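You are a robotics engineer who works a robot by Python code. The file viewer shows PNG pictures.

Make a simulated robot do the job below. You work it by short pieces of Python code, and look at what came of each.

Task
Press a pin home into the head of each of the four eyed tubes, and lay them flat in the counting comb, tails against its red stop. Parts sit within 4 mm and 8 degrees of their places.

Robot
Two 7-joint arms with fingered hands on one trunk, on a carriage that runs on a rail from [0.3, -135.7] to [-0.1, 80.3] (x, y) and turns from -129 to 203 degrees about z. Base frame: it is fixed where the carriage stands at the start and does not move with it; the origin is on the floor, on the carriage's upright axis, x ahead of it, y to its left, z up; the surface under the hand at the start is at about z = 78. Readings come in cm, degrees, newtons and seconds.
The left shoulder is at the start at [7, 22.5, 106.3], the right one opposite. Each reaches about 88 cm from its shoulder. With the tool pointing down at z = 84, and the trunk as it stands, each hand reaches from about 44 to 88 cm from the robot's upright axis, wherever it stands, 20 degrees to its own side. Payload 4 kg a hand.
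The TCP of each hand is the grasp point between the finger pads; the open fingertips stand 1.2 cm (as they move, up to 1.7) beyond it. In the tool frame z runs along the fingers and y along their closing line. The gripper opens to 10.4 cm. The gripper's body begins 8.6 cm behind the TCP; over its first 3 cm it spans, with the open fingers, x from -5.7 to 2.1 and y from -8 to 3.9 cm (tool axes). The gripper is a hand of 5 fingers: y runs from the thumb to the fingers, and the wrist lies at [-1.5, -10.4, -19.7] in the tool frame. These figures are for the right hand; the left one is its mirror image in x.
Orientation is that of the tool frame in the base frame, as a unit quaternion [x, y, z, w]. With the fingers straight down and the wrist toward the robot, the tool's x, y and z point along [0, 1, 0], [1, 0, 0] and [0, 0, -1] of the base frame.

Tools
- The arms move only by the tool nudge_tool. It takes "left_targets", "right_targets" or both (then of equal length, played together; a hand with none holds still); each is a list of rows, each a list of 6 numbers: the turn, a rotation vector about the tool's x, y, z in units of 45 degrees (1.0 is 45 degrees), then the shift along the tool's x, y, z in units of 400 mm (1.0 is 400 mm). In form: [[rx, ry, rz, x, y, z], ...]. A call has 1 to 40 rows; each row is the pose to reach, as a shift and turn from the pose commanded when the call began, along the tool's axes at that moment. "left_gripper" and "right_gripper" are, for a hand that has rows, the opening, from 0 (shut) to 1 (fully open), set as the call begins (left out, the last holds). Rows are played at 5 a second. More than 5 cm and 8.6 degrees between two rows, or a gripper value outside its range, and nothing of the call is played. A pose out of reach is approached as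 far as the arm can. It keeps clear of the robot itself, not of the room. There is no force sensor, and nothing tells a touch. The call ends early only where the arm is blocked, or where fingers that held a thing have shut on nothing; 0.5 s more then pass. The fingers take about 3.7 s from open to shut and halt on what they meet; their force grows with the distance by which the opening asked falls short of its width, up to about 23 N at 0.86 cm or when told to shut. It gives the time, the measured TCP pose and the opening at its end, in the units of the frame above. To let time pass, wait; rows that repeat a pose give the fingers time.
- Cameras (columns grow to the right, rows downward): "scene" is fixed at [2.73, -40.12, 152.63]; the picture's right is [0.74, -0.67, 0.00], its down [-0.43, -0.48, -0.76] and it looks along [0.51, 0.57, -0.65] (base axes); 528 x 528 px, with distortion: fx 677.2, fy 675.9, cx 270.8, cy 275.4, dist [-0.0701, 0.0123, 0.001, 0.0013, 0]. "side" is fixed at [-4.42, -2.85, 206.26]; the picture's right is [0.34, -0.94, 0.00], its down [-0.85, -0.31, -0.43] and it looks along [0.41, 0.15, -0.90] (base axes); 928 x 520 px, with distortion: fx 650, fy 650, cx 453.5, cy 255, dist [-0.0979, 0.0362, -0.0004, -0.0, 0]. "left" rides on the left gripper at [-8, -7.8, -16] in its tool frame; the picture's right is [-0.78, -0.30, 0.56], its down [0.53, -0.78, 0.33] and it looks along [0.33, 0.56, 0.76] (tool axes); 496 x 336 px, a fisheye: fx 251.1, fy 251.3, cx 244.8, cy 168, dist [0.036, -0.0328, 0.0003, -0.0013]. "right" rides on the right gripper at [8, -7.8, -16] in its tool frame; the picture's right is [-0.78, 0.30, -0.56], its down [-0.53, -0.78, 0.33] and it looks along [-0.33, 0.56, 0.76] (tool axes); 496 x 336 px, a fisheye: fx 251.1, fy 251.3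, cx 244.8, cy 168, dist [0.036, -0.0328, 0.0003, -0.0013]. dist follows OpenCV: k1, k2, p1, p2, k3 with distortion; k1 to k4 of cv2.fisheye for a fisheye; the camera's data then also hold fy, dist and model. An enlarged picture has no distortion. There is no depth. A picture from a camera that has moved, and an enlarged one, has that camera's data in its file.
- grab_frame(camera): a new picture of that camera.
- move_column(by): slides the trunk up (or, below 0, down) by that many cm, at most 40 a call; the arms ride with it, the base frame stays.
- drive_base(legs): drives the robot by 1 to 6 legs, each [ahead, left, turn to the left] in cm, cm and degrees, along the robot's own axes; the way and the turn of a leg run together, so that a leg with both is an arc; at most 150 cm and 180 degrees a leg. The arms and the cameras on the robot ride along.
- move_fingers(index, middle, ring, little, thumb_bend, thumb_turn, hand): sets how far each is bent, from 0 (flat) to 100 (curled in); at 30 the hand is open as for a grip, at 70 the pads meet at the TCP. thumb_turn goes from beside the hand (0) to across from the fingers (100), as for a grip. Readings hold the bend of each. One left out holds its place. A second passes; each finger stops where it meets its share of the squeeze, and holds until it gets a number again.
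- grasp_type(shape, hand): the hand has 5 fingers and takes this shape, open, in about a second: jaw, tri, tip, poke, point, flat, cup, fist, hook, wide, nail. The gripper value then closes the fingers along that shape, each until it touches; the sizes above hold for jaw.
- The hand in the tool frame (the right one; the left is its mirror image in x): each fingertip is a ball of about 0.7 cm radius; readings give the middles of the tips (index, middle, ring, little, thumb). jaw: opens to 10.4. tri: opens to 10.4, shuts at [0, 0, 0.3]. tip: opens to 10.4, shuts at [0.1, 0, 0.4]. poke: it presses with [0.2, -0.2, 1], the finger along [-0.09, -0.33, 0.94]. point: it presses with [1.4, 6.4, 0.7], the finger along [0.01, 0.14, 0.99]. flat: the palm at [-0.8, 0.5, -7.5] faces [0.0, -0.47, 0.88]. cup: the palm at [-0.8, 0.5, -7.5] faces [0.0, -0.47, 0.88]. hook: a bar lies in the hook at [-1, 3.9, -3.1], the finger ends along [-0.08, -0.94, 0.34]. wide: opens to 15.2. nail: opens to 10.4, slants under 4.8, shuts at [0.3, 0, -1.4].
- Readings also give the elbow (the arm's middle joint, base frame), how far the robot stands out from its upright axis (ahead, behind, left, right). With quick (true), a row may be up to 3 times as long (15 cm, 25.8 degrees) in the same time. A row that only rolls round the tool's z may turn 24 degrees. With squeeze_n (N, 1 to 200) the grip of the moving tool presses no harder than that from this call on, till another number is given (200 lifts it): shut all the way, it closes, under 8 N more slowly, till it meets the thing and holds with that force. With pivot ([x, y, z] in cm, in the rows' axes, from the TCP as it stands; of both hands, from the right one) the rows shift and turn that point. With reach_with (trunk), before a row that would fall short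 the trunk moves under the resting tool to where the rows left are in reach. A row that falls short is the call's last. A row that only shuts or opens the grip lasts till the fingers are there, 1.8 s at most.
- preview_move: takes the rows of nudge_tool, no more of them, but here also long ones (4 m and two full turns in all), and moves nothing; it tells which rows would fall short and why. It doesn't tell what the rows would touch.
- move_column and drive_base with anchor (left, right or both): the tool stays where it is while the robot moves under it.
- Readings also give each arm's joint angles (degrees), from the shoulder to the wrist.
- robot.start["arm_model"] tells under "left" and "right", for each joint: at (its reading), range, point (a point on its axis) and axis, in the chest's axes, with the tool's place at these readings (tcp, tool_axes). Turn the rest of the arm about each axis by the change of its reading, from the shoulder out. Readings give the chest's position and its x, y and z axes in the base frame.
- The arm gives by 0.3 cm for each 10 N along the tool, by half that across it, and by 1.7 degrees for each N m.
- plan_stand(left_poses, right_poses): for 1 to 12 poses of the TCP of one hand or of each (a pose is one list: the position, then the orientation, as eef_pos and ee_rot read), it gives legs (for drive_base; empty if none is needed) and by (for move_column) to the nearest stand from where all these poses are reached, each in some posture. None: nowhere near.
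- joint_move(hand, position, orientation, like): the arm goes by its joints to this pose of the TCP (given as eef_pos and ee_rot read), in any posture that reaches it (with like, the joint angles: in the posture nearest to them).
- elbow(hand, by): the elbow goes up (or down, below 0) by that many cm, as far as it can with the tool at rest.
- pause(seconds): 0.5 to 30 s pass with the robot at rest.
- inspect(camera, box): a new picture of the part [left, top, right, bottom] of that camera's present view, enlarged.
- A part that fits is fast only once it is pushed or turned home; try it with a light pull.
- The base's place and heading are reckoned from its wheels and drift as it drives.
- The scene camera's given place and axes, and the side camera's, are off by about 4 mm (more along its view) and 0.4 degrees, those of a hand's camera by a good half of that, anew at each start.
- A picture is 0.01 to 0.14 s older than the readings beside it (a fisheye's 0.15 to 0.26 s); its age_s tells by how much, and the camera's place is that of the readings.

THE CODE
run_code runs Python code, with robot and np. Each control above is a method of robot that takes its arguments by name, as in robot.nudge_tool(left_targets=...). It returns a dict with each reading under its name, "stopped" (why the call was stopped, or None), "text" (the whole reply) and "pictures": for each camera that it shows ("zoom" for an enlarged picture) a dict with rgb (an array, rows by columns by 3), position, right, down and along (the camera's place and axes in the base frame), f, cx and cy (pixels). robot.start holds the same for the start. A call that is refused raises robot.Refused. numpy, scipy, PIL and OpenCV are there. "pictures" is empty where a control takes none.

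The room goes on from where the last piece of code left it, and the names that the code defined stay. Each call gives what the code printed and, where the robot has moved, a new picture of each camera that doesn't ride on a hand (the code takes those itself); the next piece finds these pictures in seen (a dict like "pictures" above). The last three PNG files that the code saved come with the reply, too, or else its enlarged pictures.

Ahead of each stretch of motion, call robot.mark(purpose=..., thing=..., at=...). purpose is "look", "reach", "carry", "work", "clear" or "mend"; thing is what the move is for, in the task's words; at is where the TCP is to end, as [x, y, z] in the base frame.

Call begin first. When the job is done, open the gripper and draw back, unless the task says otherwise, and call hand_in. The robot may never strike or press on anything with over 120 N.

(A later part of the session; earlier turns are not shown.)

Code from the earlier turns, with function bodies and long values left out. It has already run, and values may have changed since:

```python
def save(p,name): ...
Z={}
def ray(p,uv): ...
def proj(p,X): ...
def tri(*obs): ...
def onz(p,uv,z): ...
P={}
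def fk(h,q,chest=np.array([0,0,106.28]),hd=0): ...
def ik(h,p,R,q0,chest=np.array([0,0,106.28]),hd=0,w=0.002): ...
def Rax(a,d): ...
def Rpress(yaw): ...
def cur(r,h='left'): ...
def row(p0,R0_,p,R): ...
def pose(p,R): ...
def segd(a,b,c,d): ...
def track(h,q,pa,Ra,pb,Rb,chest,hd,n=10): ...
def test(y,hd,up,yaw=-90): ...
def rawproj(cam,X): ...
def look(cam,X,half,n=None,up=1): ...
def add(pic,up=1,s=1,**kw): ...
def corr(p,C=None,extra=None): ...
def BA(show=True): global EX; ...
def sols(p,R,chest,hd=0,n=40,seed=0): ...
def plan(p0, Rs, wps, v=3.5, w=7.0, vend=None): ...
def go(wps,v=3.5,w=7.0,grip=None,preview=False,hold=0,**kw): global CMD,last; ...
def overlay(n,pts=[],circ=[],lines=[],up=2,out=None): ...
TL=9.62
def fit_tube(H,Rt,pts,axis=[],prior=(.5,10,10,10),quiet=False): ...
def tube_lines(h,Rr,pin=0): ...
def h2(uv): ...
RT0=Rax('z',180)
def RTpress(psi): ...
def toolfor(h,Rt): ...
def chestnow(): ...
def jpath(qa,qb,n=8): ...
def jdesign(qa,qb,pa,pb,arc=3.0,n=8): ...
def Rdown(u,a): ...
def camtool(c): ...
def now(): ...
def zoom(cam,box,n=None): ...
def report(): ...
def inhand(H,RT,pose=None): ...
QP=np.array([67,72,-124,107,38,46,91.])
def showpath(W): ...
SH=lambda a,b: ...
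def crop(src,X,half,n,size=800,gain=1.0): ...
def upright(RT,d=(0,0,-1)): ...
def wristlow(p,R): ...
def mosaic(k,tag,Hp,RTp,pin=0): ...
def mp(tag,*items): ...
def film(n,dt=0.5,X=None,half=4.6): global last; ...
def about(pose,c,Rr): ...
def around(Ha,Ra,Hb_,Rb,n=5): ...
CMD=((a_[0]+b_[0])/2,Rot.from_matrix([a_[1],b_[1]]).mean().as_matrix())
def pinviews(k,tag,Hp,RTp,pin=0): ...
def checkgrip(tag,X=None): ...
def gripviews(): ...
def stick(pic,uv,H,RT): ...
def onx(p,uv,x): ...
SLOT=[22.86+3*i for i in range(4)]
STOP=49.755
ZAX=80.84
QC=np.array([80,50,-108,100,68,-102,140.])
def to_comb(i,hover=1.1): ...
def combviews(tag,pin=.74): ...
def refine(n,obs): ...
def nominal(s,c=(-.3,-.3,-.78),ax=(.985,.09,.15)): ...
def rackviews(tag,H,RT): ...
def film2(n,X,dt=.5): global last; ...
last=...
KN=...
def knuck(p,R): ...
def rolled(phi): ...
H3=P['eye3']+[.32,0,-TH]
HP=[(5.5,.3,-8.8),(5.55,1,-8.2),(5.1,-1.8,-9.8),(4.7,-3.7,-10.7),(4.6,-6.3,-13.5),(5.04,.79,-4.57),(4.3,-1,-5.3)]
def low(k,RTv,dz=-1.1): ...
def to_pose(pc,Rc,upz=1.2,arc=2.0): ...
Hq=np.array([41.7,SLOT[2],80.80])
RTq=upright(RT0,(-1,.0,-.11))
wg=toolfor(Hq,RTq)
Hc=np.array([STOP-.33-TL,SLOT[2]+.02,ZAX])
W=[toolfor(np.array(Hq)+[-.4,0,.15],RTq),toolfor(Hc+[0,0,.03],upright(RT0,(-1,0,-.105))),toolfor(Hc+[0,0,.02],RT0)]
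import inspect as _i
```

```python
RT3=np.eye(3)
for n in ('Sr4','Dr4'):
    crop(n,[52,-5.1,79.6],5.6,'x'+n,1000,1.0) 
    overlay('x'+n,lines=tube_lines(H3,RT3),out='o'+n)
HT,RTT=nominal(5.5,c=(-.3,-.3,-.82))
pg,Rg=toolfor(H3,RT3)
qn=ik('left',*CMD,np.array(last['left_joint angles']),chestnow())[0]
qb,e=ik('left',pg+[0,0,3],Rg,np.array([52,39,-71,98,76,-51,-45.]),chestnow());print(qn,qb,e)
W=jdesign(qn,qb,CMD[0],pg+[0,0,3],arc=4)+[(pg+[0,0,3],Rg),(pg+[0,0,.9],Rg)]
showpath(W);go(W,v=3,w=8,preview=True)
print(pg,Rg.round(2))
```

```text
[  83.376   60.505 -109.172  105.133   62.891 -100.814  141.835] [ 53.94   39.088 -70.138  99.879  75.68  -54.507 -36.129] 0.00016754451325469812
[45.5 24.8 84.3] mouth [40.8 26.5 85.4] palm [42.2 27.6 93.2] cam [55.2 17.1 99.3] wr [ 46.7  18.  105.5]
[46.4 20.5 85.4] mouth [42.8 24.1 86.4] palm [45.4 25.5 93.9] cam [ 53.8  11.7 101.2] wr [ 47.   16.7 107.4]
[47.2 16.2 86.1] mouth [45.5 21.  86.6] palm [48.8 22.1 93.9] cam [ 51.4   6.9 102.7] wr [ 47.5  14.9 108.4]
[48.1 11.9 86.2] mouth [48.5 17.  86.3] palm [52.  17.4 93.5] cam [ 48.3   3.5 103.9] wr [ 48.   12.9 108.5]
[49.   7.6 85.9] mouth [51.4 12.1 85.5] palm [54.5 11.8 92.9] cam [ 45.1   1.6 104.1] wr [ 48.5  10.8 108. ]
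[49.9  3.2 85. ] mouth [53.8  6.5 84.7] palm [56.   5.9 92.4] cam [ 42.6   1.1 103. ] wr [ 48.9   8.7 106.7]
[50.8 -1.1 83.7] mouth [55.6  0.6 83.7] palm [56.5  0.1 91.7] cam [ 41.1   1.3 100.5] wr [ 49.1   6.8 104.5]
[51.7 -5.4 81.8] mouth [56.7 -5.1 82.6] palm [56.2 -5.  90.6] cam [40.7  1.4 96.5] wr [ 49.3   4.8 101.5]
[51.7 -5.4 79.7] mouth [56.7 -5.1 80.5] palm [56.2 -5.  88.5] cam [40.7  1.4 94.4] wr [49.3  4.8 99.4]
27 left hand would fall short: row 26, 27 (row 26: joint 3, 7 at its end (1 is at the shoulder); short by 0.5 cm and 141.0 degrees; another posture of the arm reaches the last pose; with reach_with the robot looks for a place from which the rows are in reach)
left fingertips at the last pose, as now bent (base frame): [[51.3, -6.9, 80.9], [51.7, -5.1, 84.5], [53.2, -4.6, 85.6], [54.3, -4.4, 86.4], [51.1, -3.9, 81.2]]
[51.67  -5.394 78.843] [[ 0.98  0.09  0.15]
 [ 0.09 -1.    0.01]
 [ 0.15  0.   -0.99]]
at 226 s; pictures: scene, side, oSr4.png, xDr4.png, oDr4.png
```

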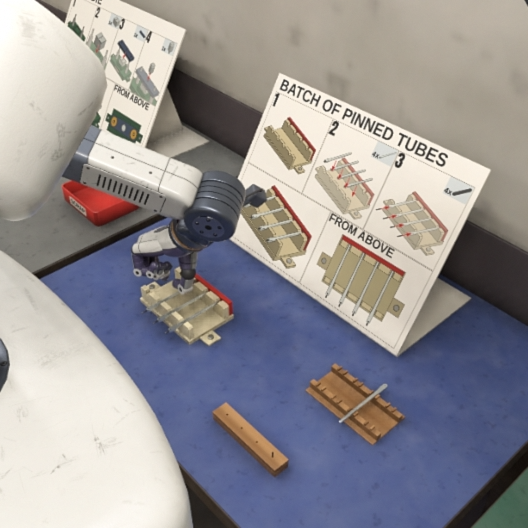

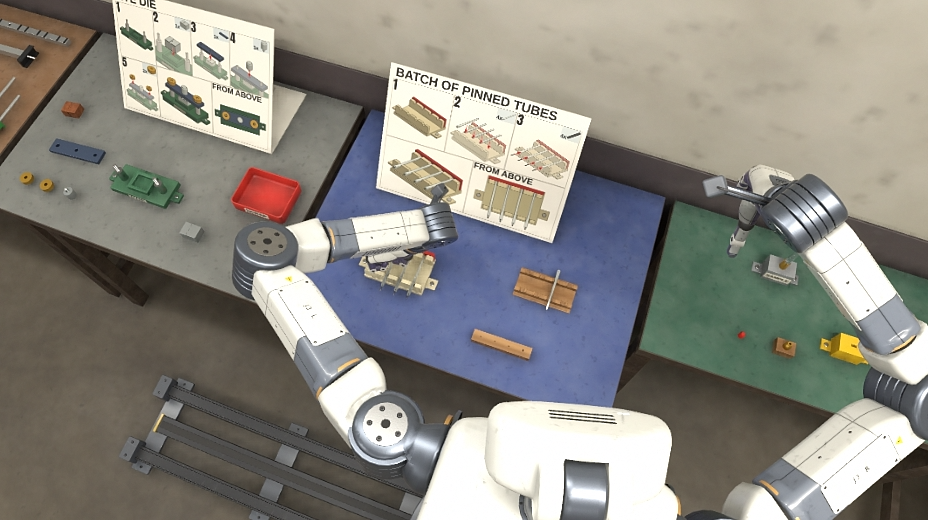

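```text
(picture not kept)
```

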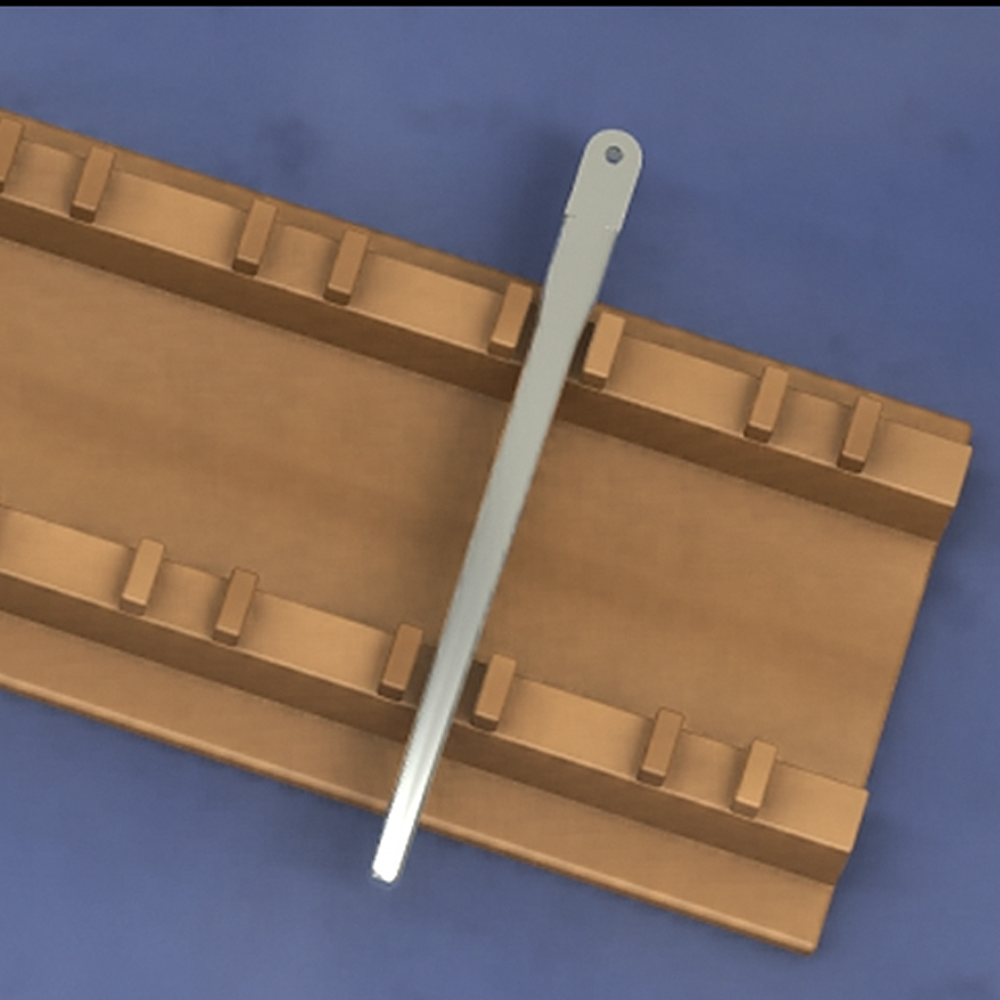

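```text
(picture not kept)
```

```python
def go(wps,v=3.5,w=7.0,grip=None,preview=False,hold=0,**kw):
    global CMD,last
    path=plan(*CMD,wps,v,w);path+=[path[-1]]*hold
    rows=[list(row(*CMD,p,R)) for p,R in path]
    prev=np.zeros(3)
    for r in rows:
        a=np.array(r[:3]);n=np.linalg.norm(a)
        if n>2:
            b=a-a/n*8
            if np.linalg.norm(b-prev)<np.linalg.norm(a-prev): a=b
        r[:3]=[float(x) for x in a];prev=a
    if preview: print(len(rows),robot.preview_move(left_targets=rows)['text']);return
    if grip is not None: kw['left_gripper']=grip
    last=robot.nudge_tool(left_targets=rows,**kw);CMD=path[-1];report()
go(W,v=3,w=8,preview=True)
print(HP,KN)
# the carry to the pin, planned ahead
HTs,RTTs=HT,RTT
HT,RTT=nominal(5.45,c=(-.3,-.36,-.66),ax=(.99,.11,.07))
for psi in (-100,-110,-120):
    pp,Rp=toolfor(P['pin4t']+[0,0,1.6],RTpress(psi));print(psi,ik('left',pp,Rp,QP,chestnow()))
    pl,Rl=toolfor(P['pin4t']+[0,0,-1.0],RTpress(psi));print([(pl+Rl@h).round(2) for h in HP])
HT,RTT=HTs,RTTs
```

```text
27 every row is in reach
left fingertips at the last pose, as now bent (base frame): [[51.3, -6.9, 80.9], [51.7, -5.1, 84.5], [53.2, -4.6, 85.6], [54.3, -4.4, 86.4], [51.1, -3.9, 81.2]]
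[(5.5, 0.3, -8.8), (5.55, 1, -8.2), (5.1, -1.8, -9.8), (4.7, -3.7, -10.7), (4.6, -6.3, -13.5), (5.04, 0.79, -4.57), (4.3, -1, -5.3)] {'iDIP': ((-1.04, 2.2, -1.45), (0.35, 2.15, -1.5), 0.68), 'iPIP': ((-1.15, 3.87, -3.38), (0.4, 3.8, -3.4), 0.77), 'mPIP': ((0.18, 2.47, -3.0), (1.75, 2.4, -3.05), 0.78), 'rPIP': ((1.9, 2.0, -3.4), (3.4, 1.8, -3.5), 0.75), 'lPIP': ((3.65, 1.0, -4.5), (5.04, 0.79, -4.57), 0.7), 'tIP': ((-0.8, -2.9, -2.2), (0.93, -2.72, -2.21), 0.82)}
-100 (array([  60.045,   63.919, -116.525,  116.051,   61.171,   31.457,   81.092]), np.float64(0.0008940006331184426))
[array([38.51,  5.25, 79.79]), array([39.08,  4.55, 79.62]), array([36.67,  6.56, 80.49]), array([35.01,  7.73, 81.16]), array([32.99, 10.92, 81.74]), array([38.27,  0.98, 79.89]), array([36.72,  1.94, 80.88])]
-110 (array([  69.043,   60.348, -123.682,  110.673,   44.187,   34.953,  100.006]), np.float64(0.0001884723117630366))
[array([39.94,  4.85, 79.79]), array([40.38,  4.06, 79.62]), array([38.36,  6.46, 80.49]), array([36.93,  7.9 , 81.16]), array([35.49, 11.4 , 81.74]), array([38.96,  0.68, 79.89]), array([37.6 ,  1.9 , 80.88])]
-120 (array([  76.633,   54.859, -130.671,  104.806,   34.02 ,   41.968,  111.844]), np.float64(0.000448427783649451))
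[array([41.28,  4.21, 79.79]), array([41.58,  3.35, 79.62]), array([40.  ,  6.07, 80.49]), array([38.85,  7.74, 81.16]), array([38.03, 11.43, 81.74]), array([39.59,  0.28, 79.89]), array([38.47,  1.71, 80.88])]
at 226 s; pictures: scene, side
```

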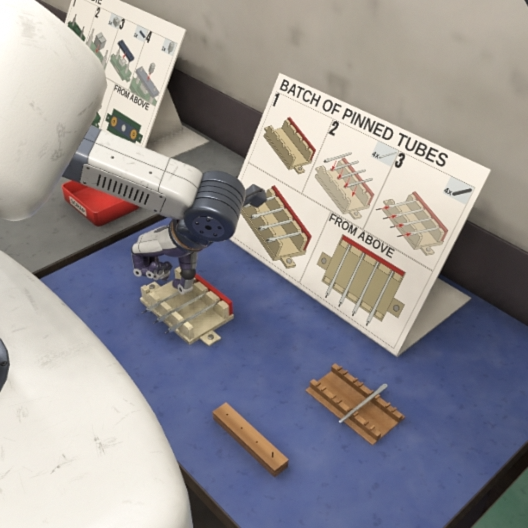

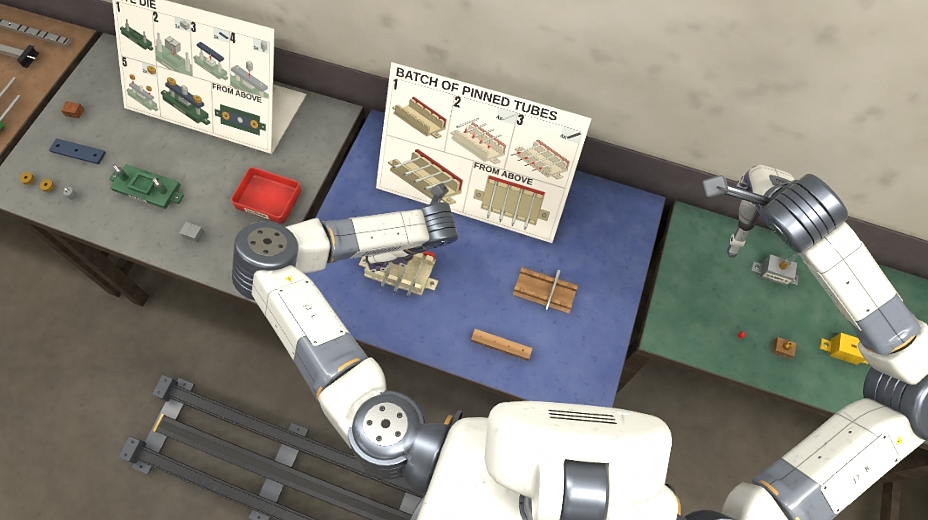

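```python
robot.mark(purpose='reach',thing='eyed tube',at=[float(v) for v in pg])
go(W,v=3,w=7.6,hold=2); rackviews('r4',H3,RT3)
```

```text
t 232.3 stopped None pos [51.653 -5.575 79.524] err [-0.017 -0.181 -0.219] [0.11 0.05 0.24] w 1.38
  q [73.2, 39.3, -99.9, 97.3, 86.1, -35.2, -33.4] elb [33.32, 30.04, 109.99] chest z 118.22 tips [[-0.26, 1.56, -1.31], [0.8, -0.27, -4.67], [-0.24, -1.49, -1.5]]
at 232 s; pictures: scene, side, Sr4.png, Lr4.png
```

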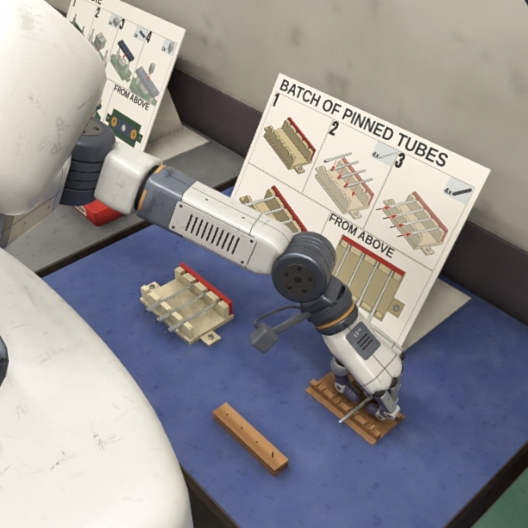

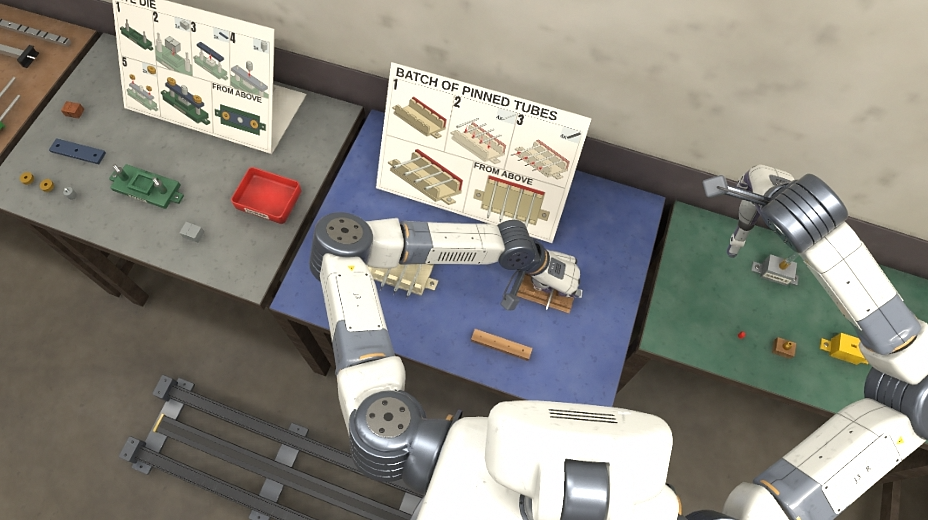

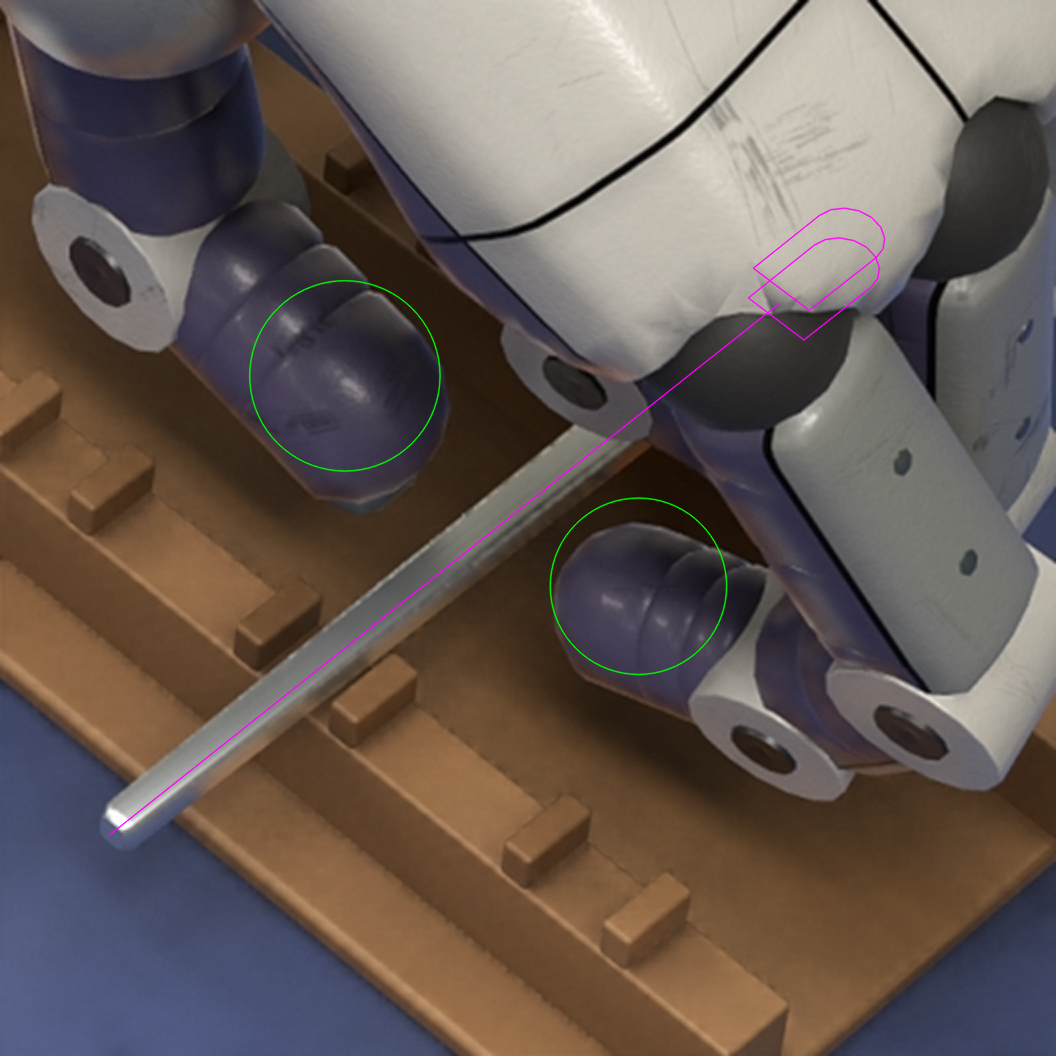

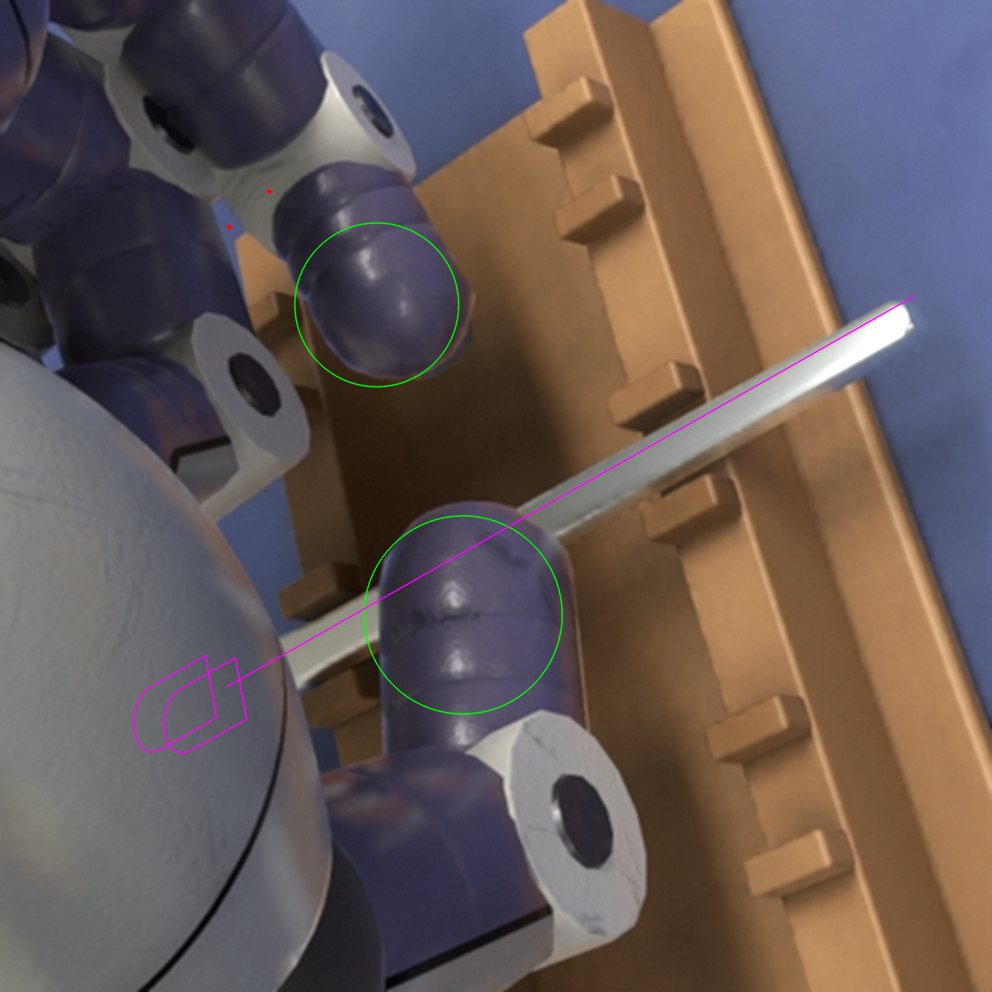

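```python
r=robot.grab_frame(camera='left');print({k:r[k] for k in r if k not in('pictures','text')})
rackviews('r4b',H3,RT3);print(CMD[0],[ (k,P[k].round(2)) for k in P])
```

```text
{'stopped': None, 'taken': ''}
[51.67  -5.394 79.743] [('pin1t', array([36.95,  5.86, 80.59])), ('pin2t', array([36.95,  2.86, 80.59])), ('pin3t', array([36.77, -0.18, 80.58])), ('pin4t', array([36.95, -3.13, 80.59])), ('pin1b', array([36.92,  5.84, 79.61])), ('pin2b', array([36.92,  2.84, 79.61])), ('pin3b', array([36.92, -0.16, 79.61])), ('pin4b', array([36.92, -3.16, 79.61])), ('blkA', array([38.14,  7.56, 79.61])), ('blkB', array([35.74,  7.55, 79.61])), ('blkC', array([35.75, -4.85, 79.61])), ('blkD', array([38.15, -4.85, 79.61])), ('blkCb', array([35.79, -4.83, 78.02])), ('eye1', array([47.45,  0.86, 79.8 ])), ('eye2', array([47.65, -2.14, 79.8 ])), ('eye3', array([56.4 , -5.13, 79.81])), ('eye4', array([47.65, -8.14, 79.8 ])), ('tail1', array([56.75,  0.88, 79.71])), ('tail2', array([56.96, -2.11, 79.69])), ('tail3', array([47.17, -5.15, 79.69])), ('tail4', array([56.89, -8.14, 79.76])), ('rackA', array([48.56, -9.92, 78.29])), ('rackB', array([48.54,  2.6 , 78.29])), ('redA', array([50.51, 33.74, 81.48])), ('redB', array([49.79, 33.71, 81.48])), ('redC', array([50.52, 20.95, 81.48])), ('redD', array([49.77, 20.96, 81.48])), ('bolt1', array([44.95, 35.15, 78.71])), ('bolt2', array([44.93, 19.55, 78.71])), ('baseA', array([41.79, 20.74, 78.71])), ('baseB', array([41.77, 33.9 , 78.71])), ('earA', array([46.12, 18.55, 78.36])), ('earB', array([43.76, 18.56, 78.36])), ('earC', array([43.75, 36.12, 78.36])), ('railA', array([54.52,  2.65, 79.37])), ('railB', array([53.74,  2.64, 79.41])), ('railC', array([50.12,  2.66, 79.41])), ('railD', array([49.35,  2.63, 79.45])), ('railE', array([54.52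, -9.94, 79.31])), ('railF', array([53.74, -9.92, 79.42])), ('tailx', array([ 40.22, -10.65,  78.34])), ('pin3t0', array([36.95, -0.14, 80.59]))]
at 232 s; pictures: Sr4b.png, Lr4b.png
```

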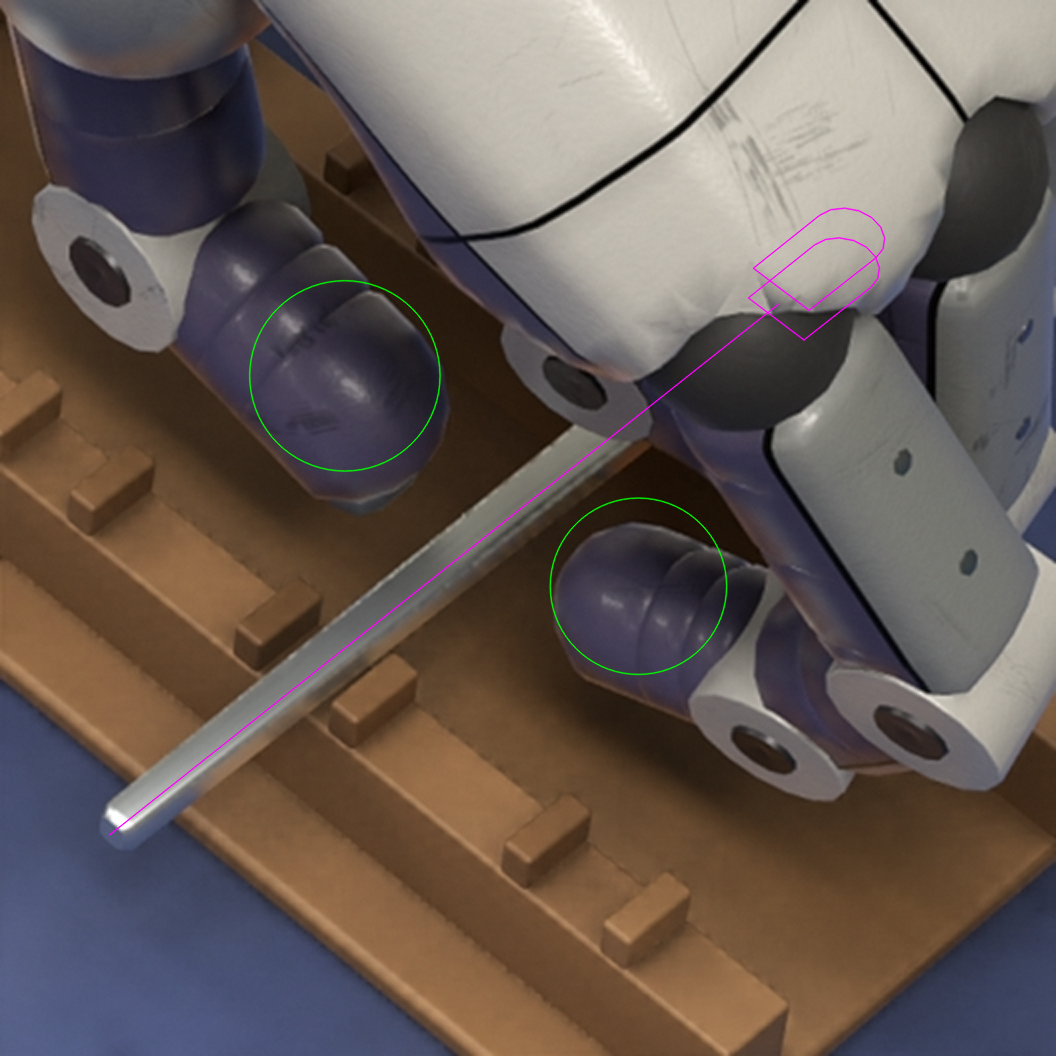

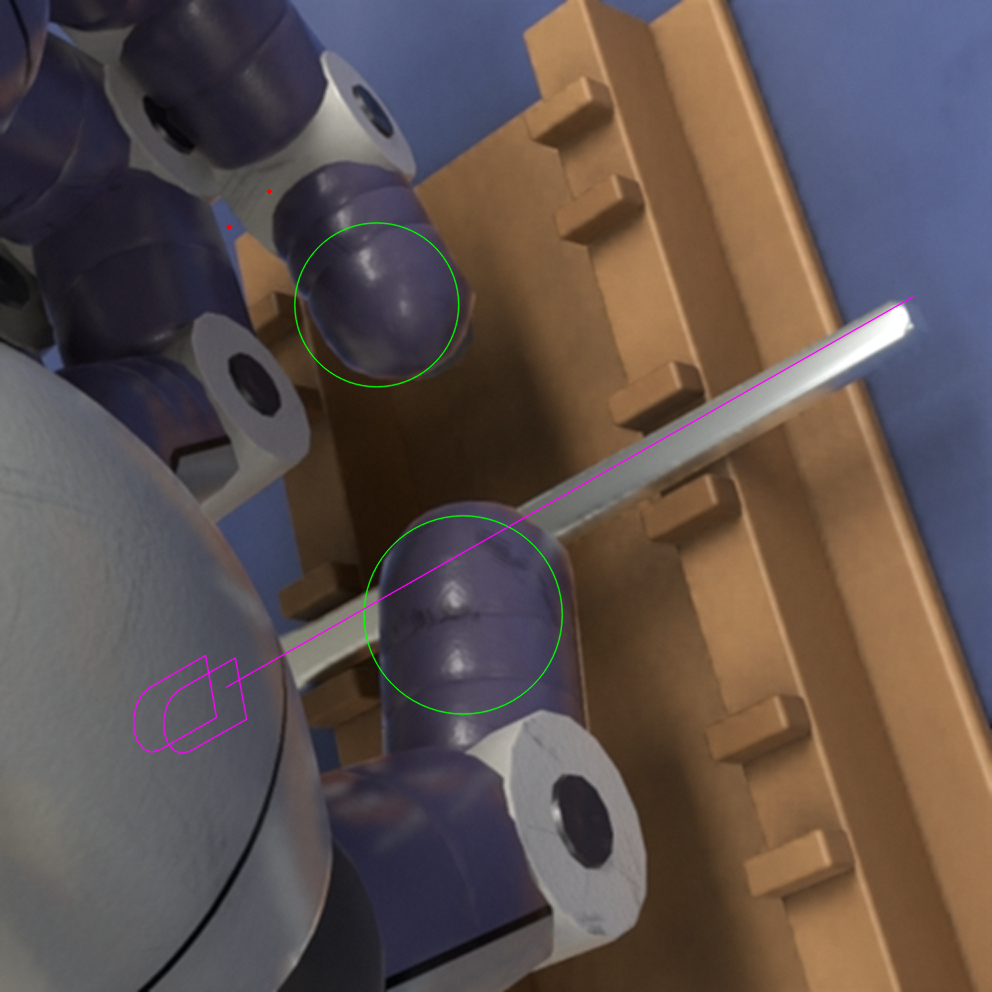

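```python
print({k:last[k] for k in last if k not in('pictures','text')})
save(Z['xSr4'],'xSr4.png');save(Z['xDr4'],'xDr4.png')
```

```text
{'stopped': None, 't': 232.3, 'left_eef_pos': [51.71, -5.5, 79.64], 'left_ee_rot': [0.996, 0.047, 0.076, -0.004], 'left_width': 1.38, 'left_shape': 'nail', 'left_bend': [73.0, 93.0, 95.0, 96.0, 50.0, 100.0], 'left_fingertips': [[-0.26, 1.56, -1.31], [0.8, -0.27, -4.67], [2.43, -0.65, -5.62], [3.66, -0.77, -6.23], [-0.24, -1.49, -1.5]], 'left_joint angles': [73.2, 39.3, -99.9, 97.3, 86.1, -35.2, -33.4], 'left_elbow': [33.32, 30.04, 109.99], 'right_eef_pos': [54.01, -27.72, 122.23], 'right_ee_rot': [0.707, 0.707, 0.0, 0.0], 'right_width': 10.39, 'right_shape': 'jaw', 'right_bend': [30.0, 30.0, 30.0, 30.0, 30.0, 97.0], 'right_fingertips': [[0.61, 5.79, 0.26], [-1.13, 5.9, 0.38], [-2.8, 5.9, -0.04], [-4.31, 5.72, -1.93], [0.05, -5.91, 0.15]], 'right_joint angles': [101.4, 38.5, -61.4, 103.8, -107.0, 105.7, -122.1], 'right_elbow': [34.32, -54.37, 124.39], "left joints allow a turn about the tool's z of": [160.0, -130.0], 'trunk travel left (down, up)': [-67.7, 26.3], 'robot x, y, heading': [-0.05, -12.21, 0.1], 'stands out': [61.6, 22.8, 114.4, 145.6], 'chest position': [-0.07, -12.03, 118.22], 'chest axes': [[1.0, -0.0002, 0.0], [0.0002, 1.0, 0.0], [0.0, 0.0, 1.0]]}
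at 232 s; pictures: xSr4.png, xDr4.png
```

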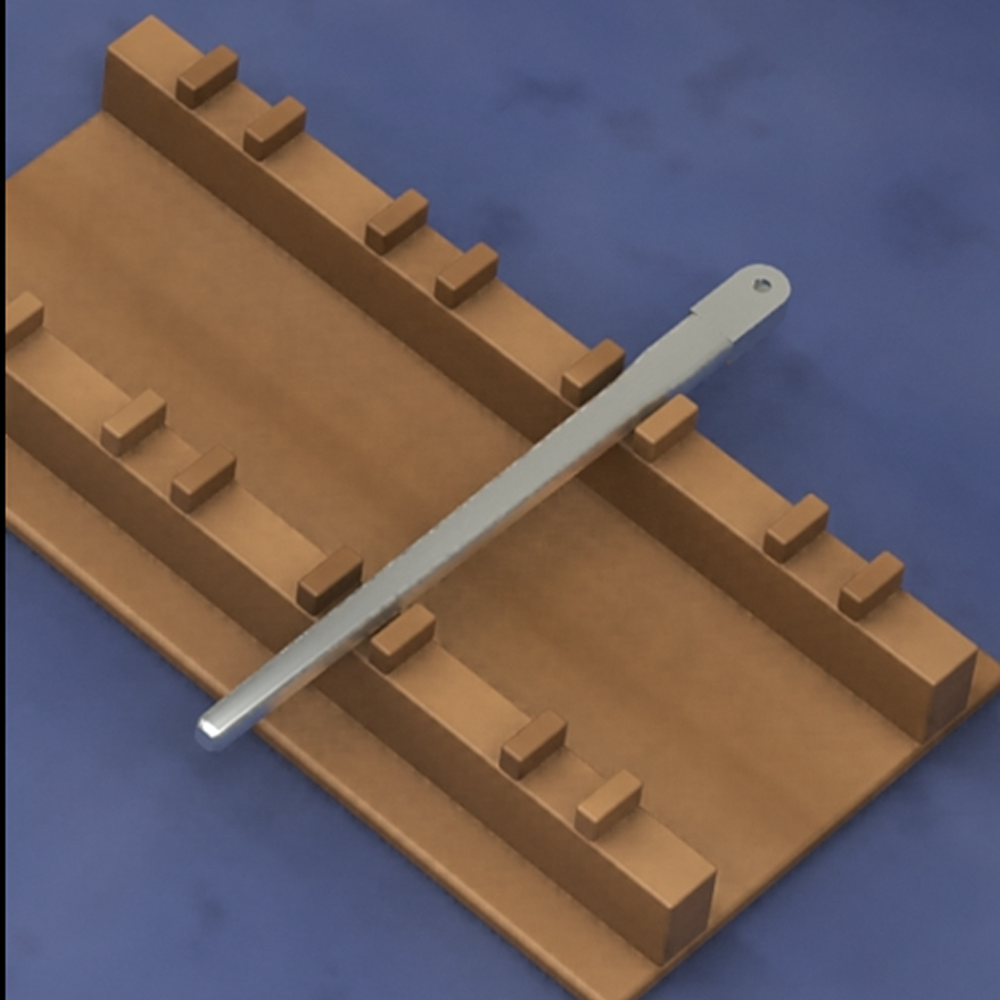

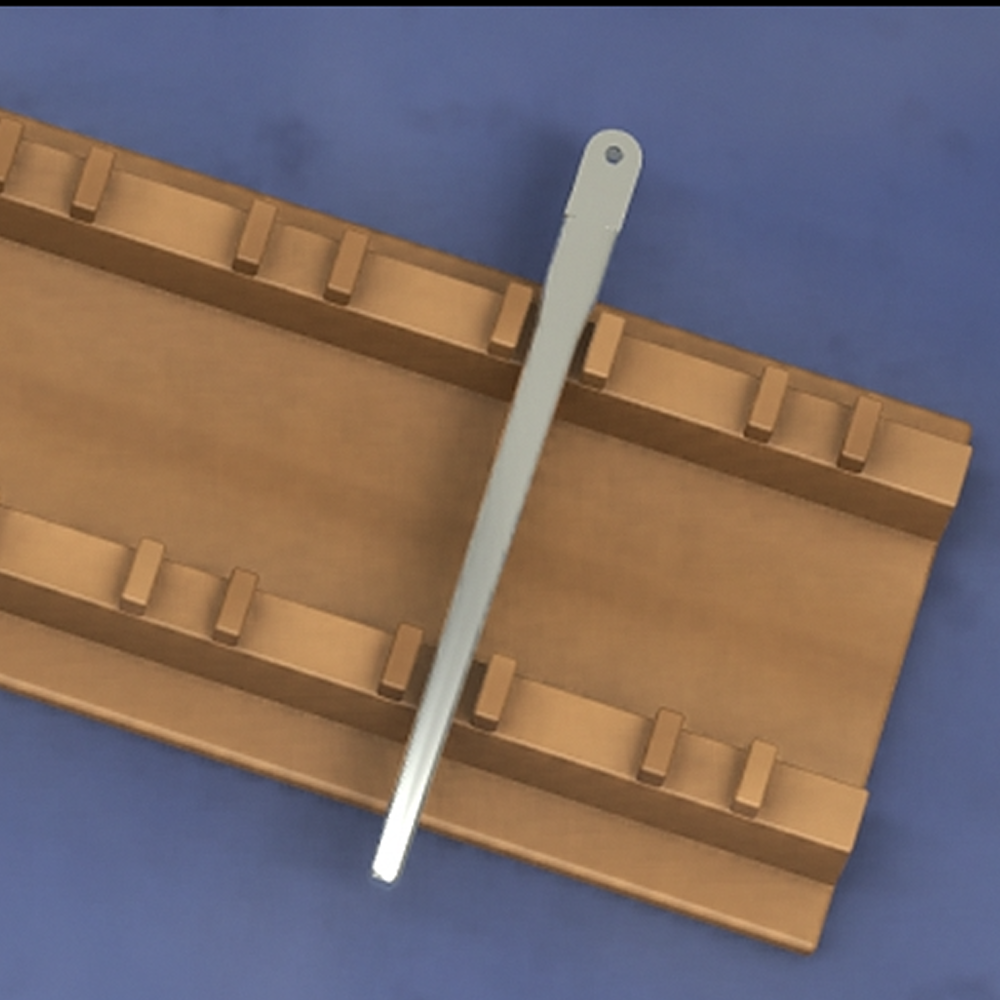

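```python
S_=[(133,410),(203,465),(331,564),(403,624),(533,731),(609,792)];D_=[(146,566),(240,596),(404,652),(498,683),(665,736),(758,768)];L_=[(793,852),(753,720),(684,501),(652,388),(594,198),(565,101)]
NB=[tri((corr(Z['xSr4']),a),(corr(Z['xDr4']),b)) for a,b in zip(S_,D_)];print(NB)
NBp=np.array([n[0] for n in NB]);NBp[:,2]=NBp[:,2].mean();NBp[:,0]=NBp[:,0].mean()
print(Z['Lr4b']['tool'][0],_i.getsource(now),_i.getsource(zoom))
refine('Lr4b',list(zip(NBp,L_)))
c=corr(Z['Lr4b']);s=corr(Z['Sr4b']);tips=np.array(last['left_fingertips'])
print(tri((c,h2((385,303))),(s,h2((633,603)))),CMD[0]+CMD[1]@tips[0]);print(tri((c,h2((475,598))),(s,h2((357,402)))),CMD[0]+CMD[1]@tips[4])
```

```text
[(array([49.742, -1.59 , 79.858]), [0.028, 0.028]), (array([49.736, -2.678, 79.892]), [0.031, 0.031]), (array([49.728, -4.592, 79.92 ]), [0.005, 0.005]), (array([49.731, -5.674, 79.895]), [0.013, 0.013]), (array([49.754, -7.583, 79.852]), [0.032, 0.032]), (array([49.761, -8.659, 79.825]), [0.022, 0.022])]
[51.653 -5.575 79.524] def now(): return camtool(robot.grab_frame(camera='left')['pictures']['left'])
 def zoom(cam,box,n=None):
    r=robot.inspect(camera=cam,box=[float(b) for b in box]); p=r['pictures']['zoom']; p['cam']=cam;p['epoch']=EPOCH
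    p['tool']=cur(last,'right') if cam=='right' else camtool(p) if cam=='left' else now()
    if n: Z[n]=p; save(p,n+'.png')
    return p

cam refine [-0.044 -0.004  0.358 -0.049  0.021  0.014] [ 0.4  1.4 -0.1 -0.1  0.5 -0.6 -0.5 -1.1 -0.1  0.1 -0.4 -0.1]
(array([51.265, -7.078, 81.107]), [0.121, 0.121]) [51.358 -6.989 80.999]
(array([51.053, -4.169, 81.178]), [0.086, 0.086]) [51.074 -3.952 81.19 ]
at 232 s; pictures: none, as the robot has not moved
```

```python
pg2=pg+[0.03,.13,0.0]
robot.mark(purpose='reach',thing='eyed tube',at=[float(v) for v in pg2])
go([(pg2,Rg)],v=.5); go([CMD],grip=0,squeeze_n=5); rackviews('r4c',H3,RT3)
```

```text
t 233.2 stopped None pos [51.575 -5.386 78.871] err [-0.125 -0.122  0.028] [0.12 0.06 0.28] w 1.38
  q [72.3, 39.1, -100.0, 96.5, 86.0, -34.5, -34.2] elb [33.58, 30.11, 109.29] chest z 118.22 tips [[-0.26, 1.56, -1.31], [0.8, -0.27, -4.67], [-0.24, -1.49, -1.5]]
t 234.5 stopped None pos [51.639 -5.444 78.99 ] err [-0.061 -0.18   0.147] [ 0.06 -0.    0.26] w 0.13
  q [72.3, 39.1, -100.0, 96.6, 85.9, -34.6, -34.2] elb [33.36, 30.06, 109.55] chest z 118.22 tips [[-0.45, 0.47, -1.37], [0.86, -0.29, -4.93], [-0.12, -1.01, -1.61]]
at 234 s; pictures: scene, side, Sr4c.png, Lr4c.png
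```

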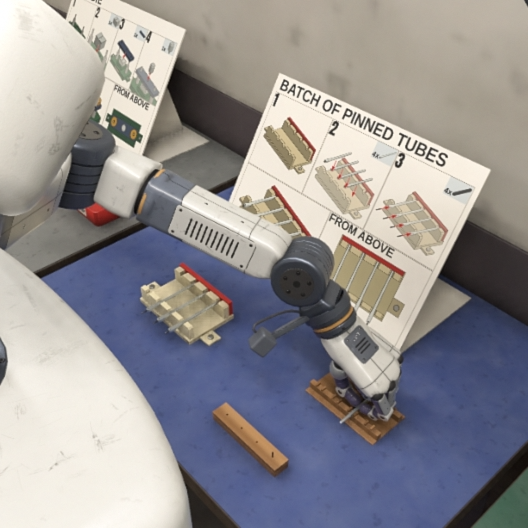

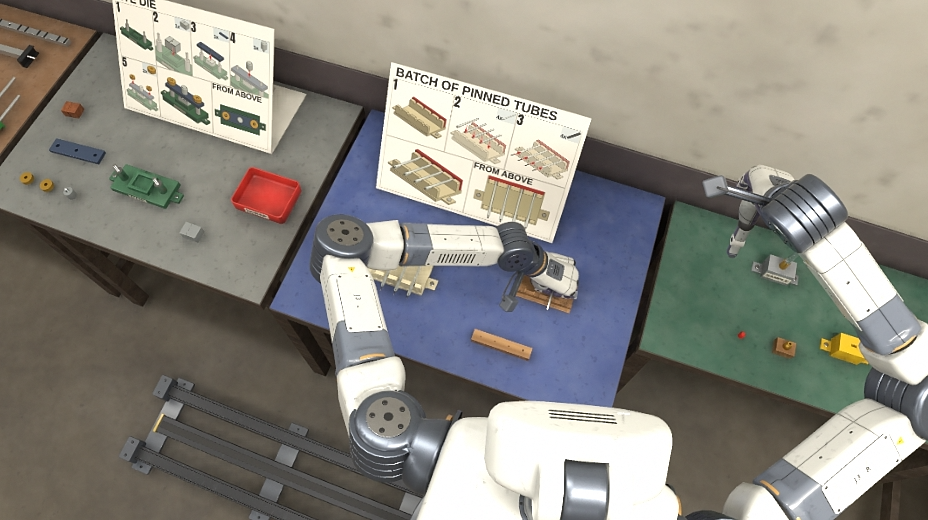

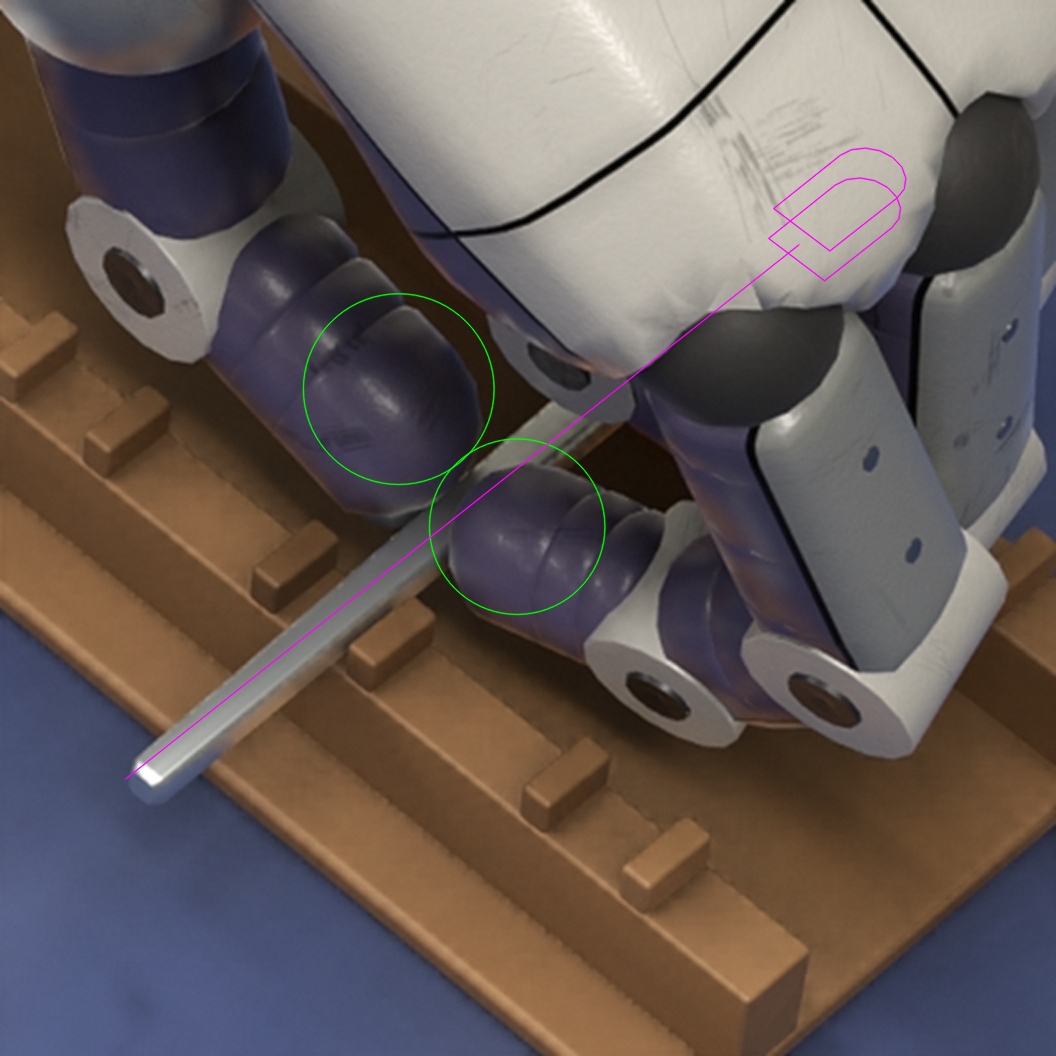

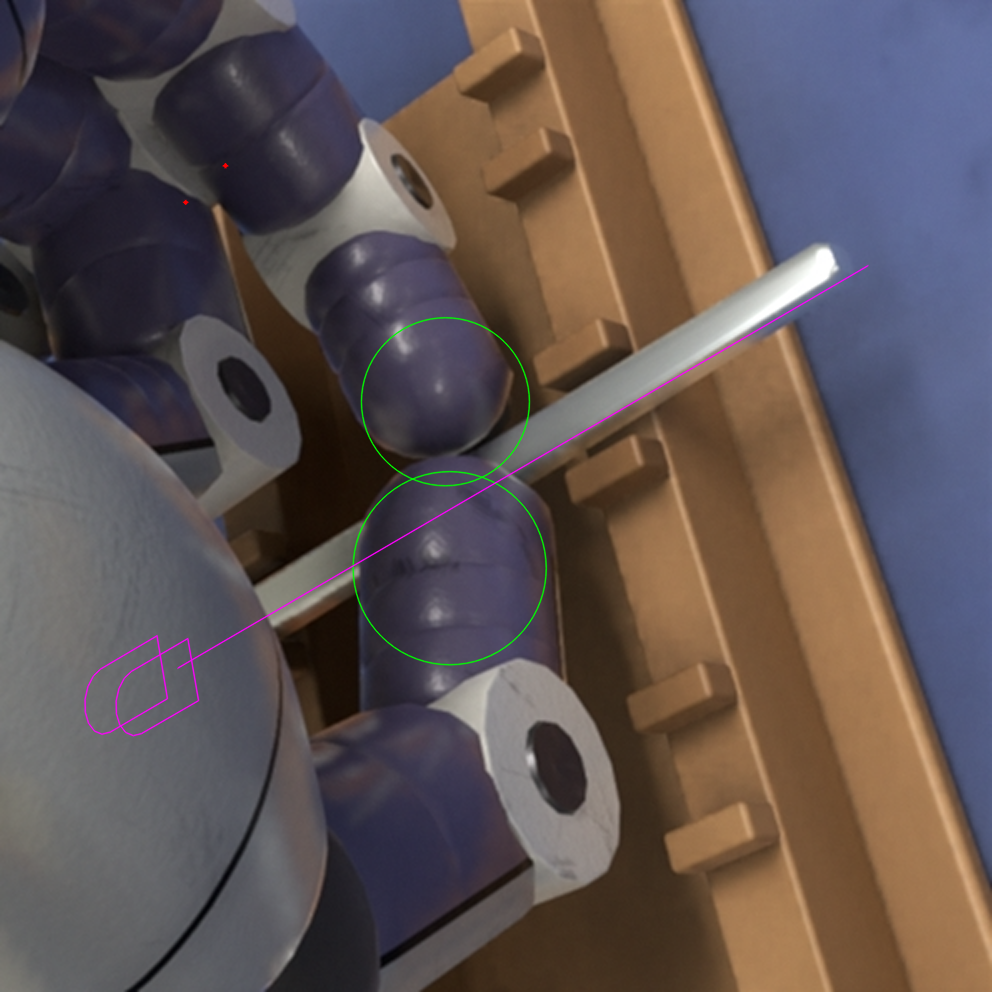

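```python
HT,RTT=nominal(5.5,c=(-.3,-.36,-.66),ax=(.99,.11,.09))
PSI=-110
pp,Rp=toolfor(P['pin4t']+[0,0,1.6],RTpress(PSI))
up=(CMD[0]+[0,0,2.2],CMD[1])
qn=ik('left',*up,np.array(last['left_joint angles']),chestnow())[0];qb=ik('left',pp,Rp,QP,chestnow())[0];print(qn,qb)
W=[up]+jdesign(qn,qb,up[0],pp)+[(pp,Rp),(pp-[0,0,1.1],Rp)]
showpath(W);go(W,w=7,v=2.2,preview=True)
for p_,R_ in W: print('tail',(p_+R_@(HT-TL*RTT[:,0])).round(1),end=' ')
pts=fk('left',qb,chestnow())[2];print(np.round(pts,1))
```

```text
[ 74.384  40.134 -99.137  98.468  87.117 -36.505 -33.669] [  69.541   60.21  -123.704  110.716   44.042   33.841   99.871]
[51.7 -5.3 81. ] mouth [56.8 -5.1 82. ] palm [56.2 -4.9 89.8] cam [40.7  1.6 95.7] wr [ 49.3   5.  100.7]
[49.9 -5.1 83.1] mouth [54.8 -3.8 83.7] palm [54.6 -2.5 91.4] cam [38.4  1.6 97.5] wr [ 46.4   7.3 101.4]
[48.  -4.9 84.9] mouth [52.7 -2.7 84.6] palm [52.8 -0.2 92.1] cam [36.6  2.1 99. ] wr [ 43.6   9.7 101.2]
[46.2 -4.7 86.2] mouth [50.4 -1.9 85. ] palm [50.8  1.9 91.8] cam [ 35.3   3.1 100.4] wr [ 41.2  11.9 100.2]
[44.4 -4.5 87.2] mouth [47.9 -1.6 84.8] palm [48.8  3.6 90.7] cam [ 34.5   4.7 101.3] wr [39.  13.9 98.6]
[42.5 -4.4 87.8] mouth [45.3 -1.7 84.4] palm [46.6  4.6 88.9] cam [ 34.2   6.7 101.5] wr [37.2 15.5 96.5]
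[40.7 -4.2 88. ] mouth [42.6 -2.1 83.7] palm [44.3  4.9 86.8] cam [ 34.3   8.9 101. ] wr [35.8 16.7 94.1]
[38.9 -4.  87.8] mouth [39.8 -2.6 83. ] palm [41.9  4.8 84.6] cam [34.9 11.  99.6] wr [34.8 17.6 91.5]
[37.  -3.8 87.3] mouth [36.9 -3.1 82.2] palm [39.4  4.3 82.3] cam [35.9 12.8 97.5] wr [34.1 18.3 88.7]
[37.  -3.8 86.2] mouth [36.9 -3.1 81.1] palm [39.4  4.3 81.2] cam [35.9 12.8 96.4] wr [34.1 18.3 87.6]
21 every row is in reach
left fingertips at the last pose, as now bent (base frame): [[38.0, -2.8, 86.6], [38.4, 0.9, 85.7], [38.2, 2.0, 84.3], [38.3, 2.8, 83.2], [36.6, -2.0, 86.6]]
tail [47.2 -4.9 81.4] tail [45.4 -5.5 83.8] tail [43.7 -6.  86. ] tail [42.3 -6.2 88.1] tail [41.  -6.  89.9] tail [39.8 -5.5 91.2] tail [38.7 -4.8 92.1] tail [37.8 -3.9 92.3] tail [36.9 -3.1 91.8] tail [36.9 -3.1 90.7] [[  6.9   3.5 118.2]
 [  6.9  10.5 118.2]
 [ 11.7  19.3 116.4]
 [ 23.7  39.2 110.8]
 [ 27.8  33.4 103.1]
 [ 34.1  18.3  88.7]
 [ 35.6  13.1  88. ]]
at 234 s; pictures: scene, side
```

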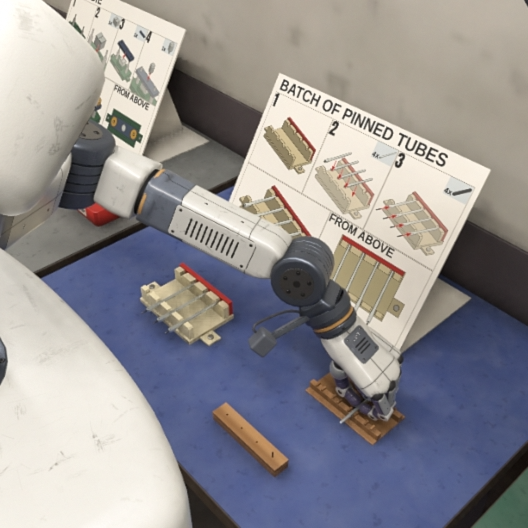

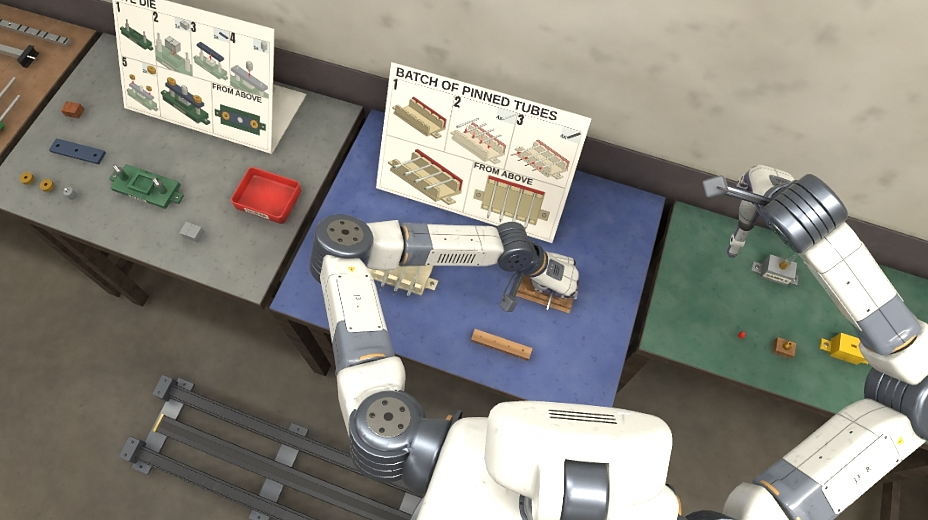

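```python
robot.mark(purpose='carry',thing='eyed tube',at=[float(v) for v in W[-1][0]])
go(W,w=7,v=2.2,hold=1)
Hp,RTp=CMD[0]+CMD[1]@HT,CMD[1]@RTT
pinviews(4,'p4a',Hp,RTp)
```

```text
t 239.1 stopped None pos [37.083 -3.916 86.304] err [ 0.052 -0.081  0.109] [-0.04  0.05  0.08] w 0.01
  q [4.7, 54.6, -42.0, 109.2, 142.8, -32.4, -14.4] elb [10.37, 37.22, 97.67] chest z 118.2 tips [[-0.54, 0.51, -1.25], [0.85, -0.29, -5.67], [-0.23, -1.15, -1.54]]
at 239 s; pictures: scene, side, Sp4a.png, Mp4a.png, Op4a.png
```

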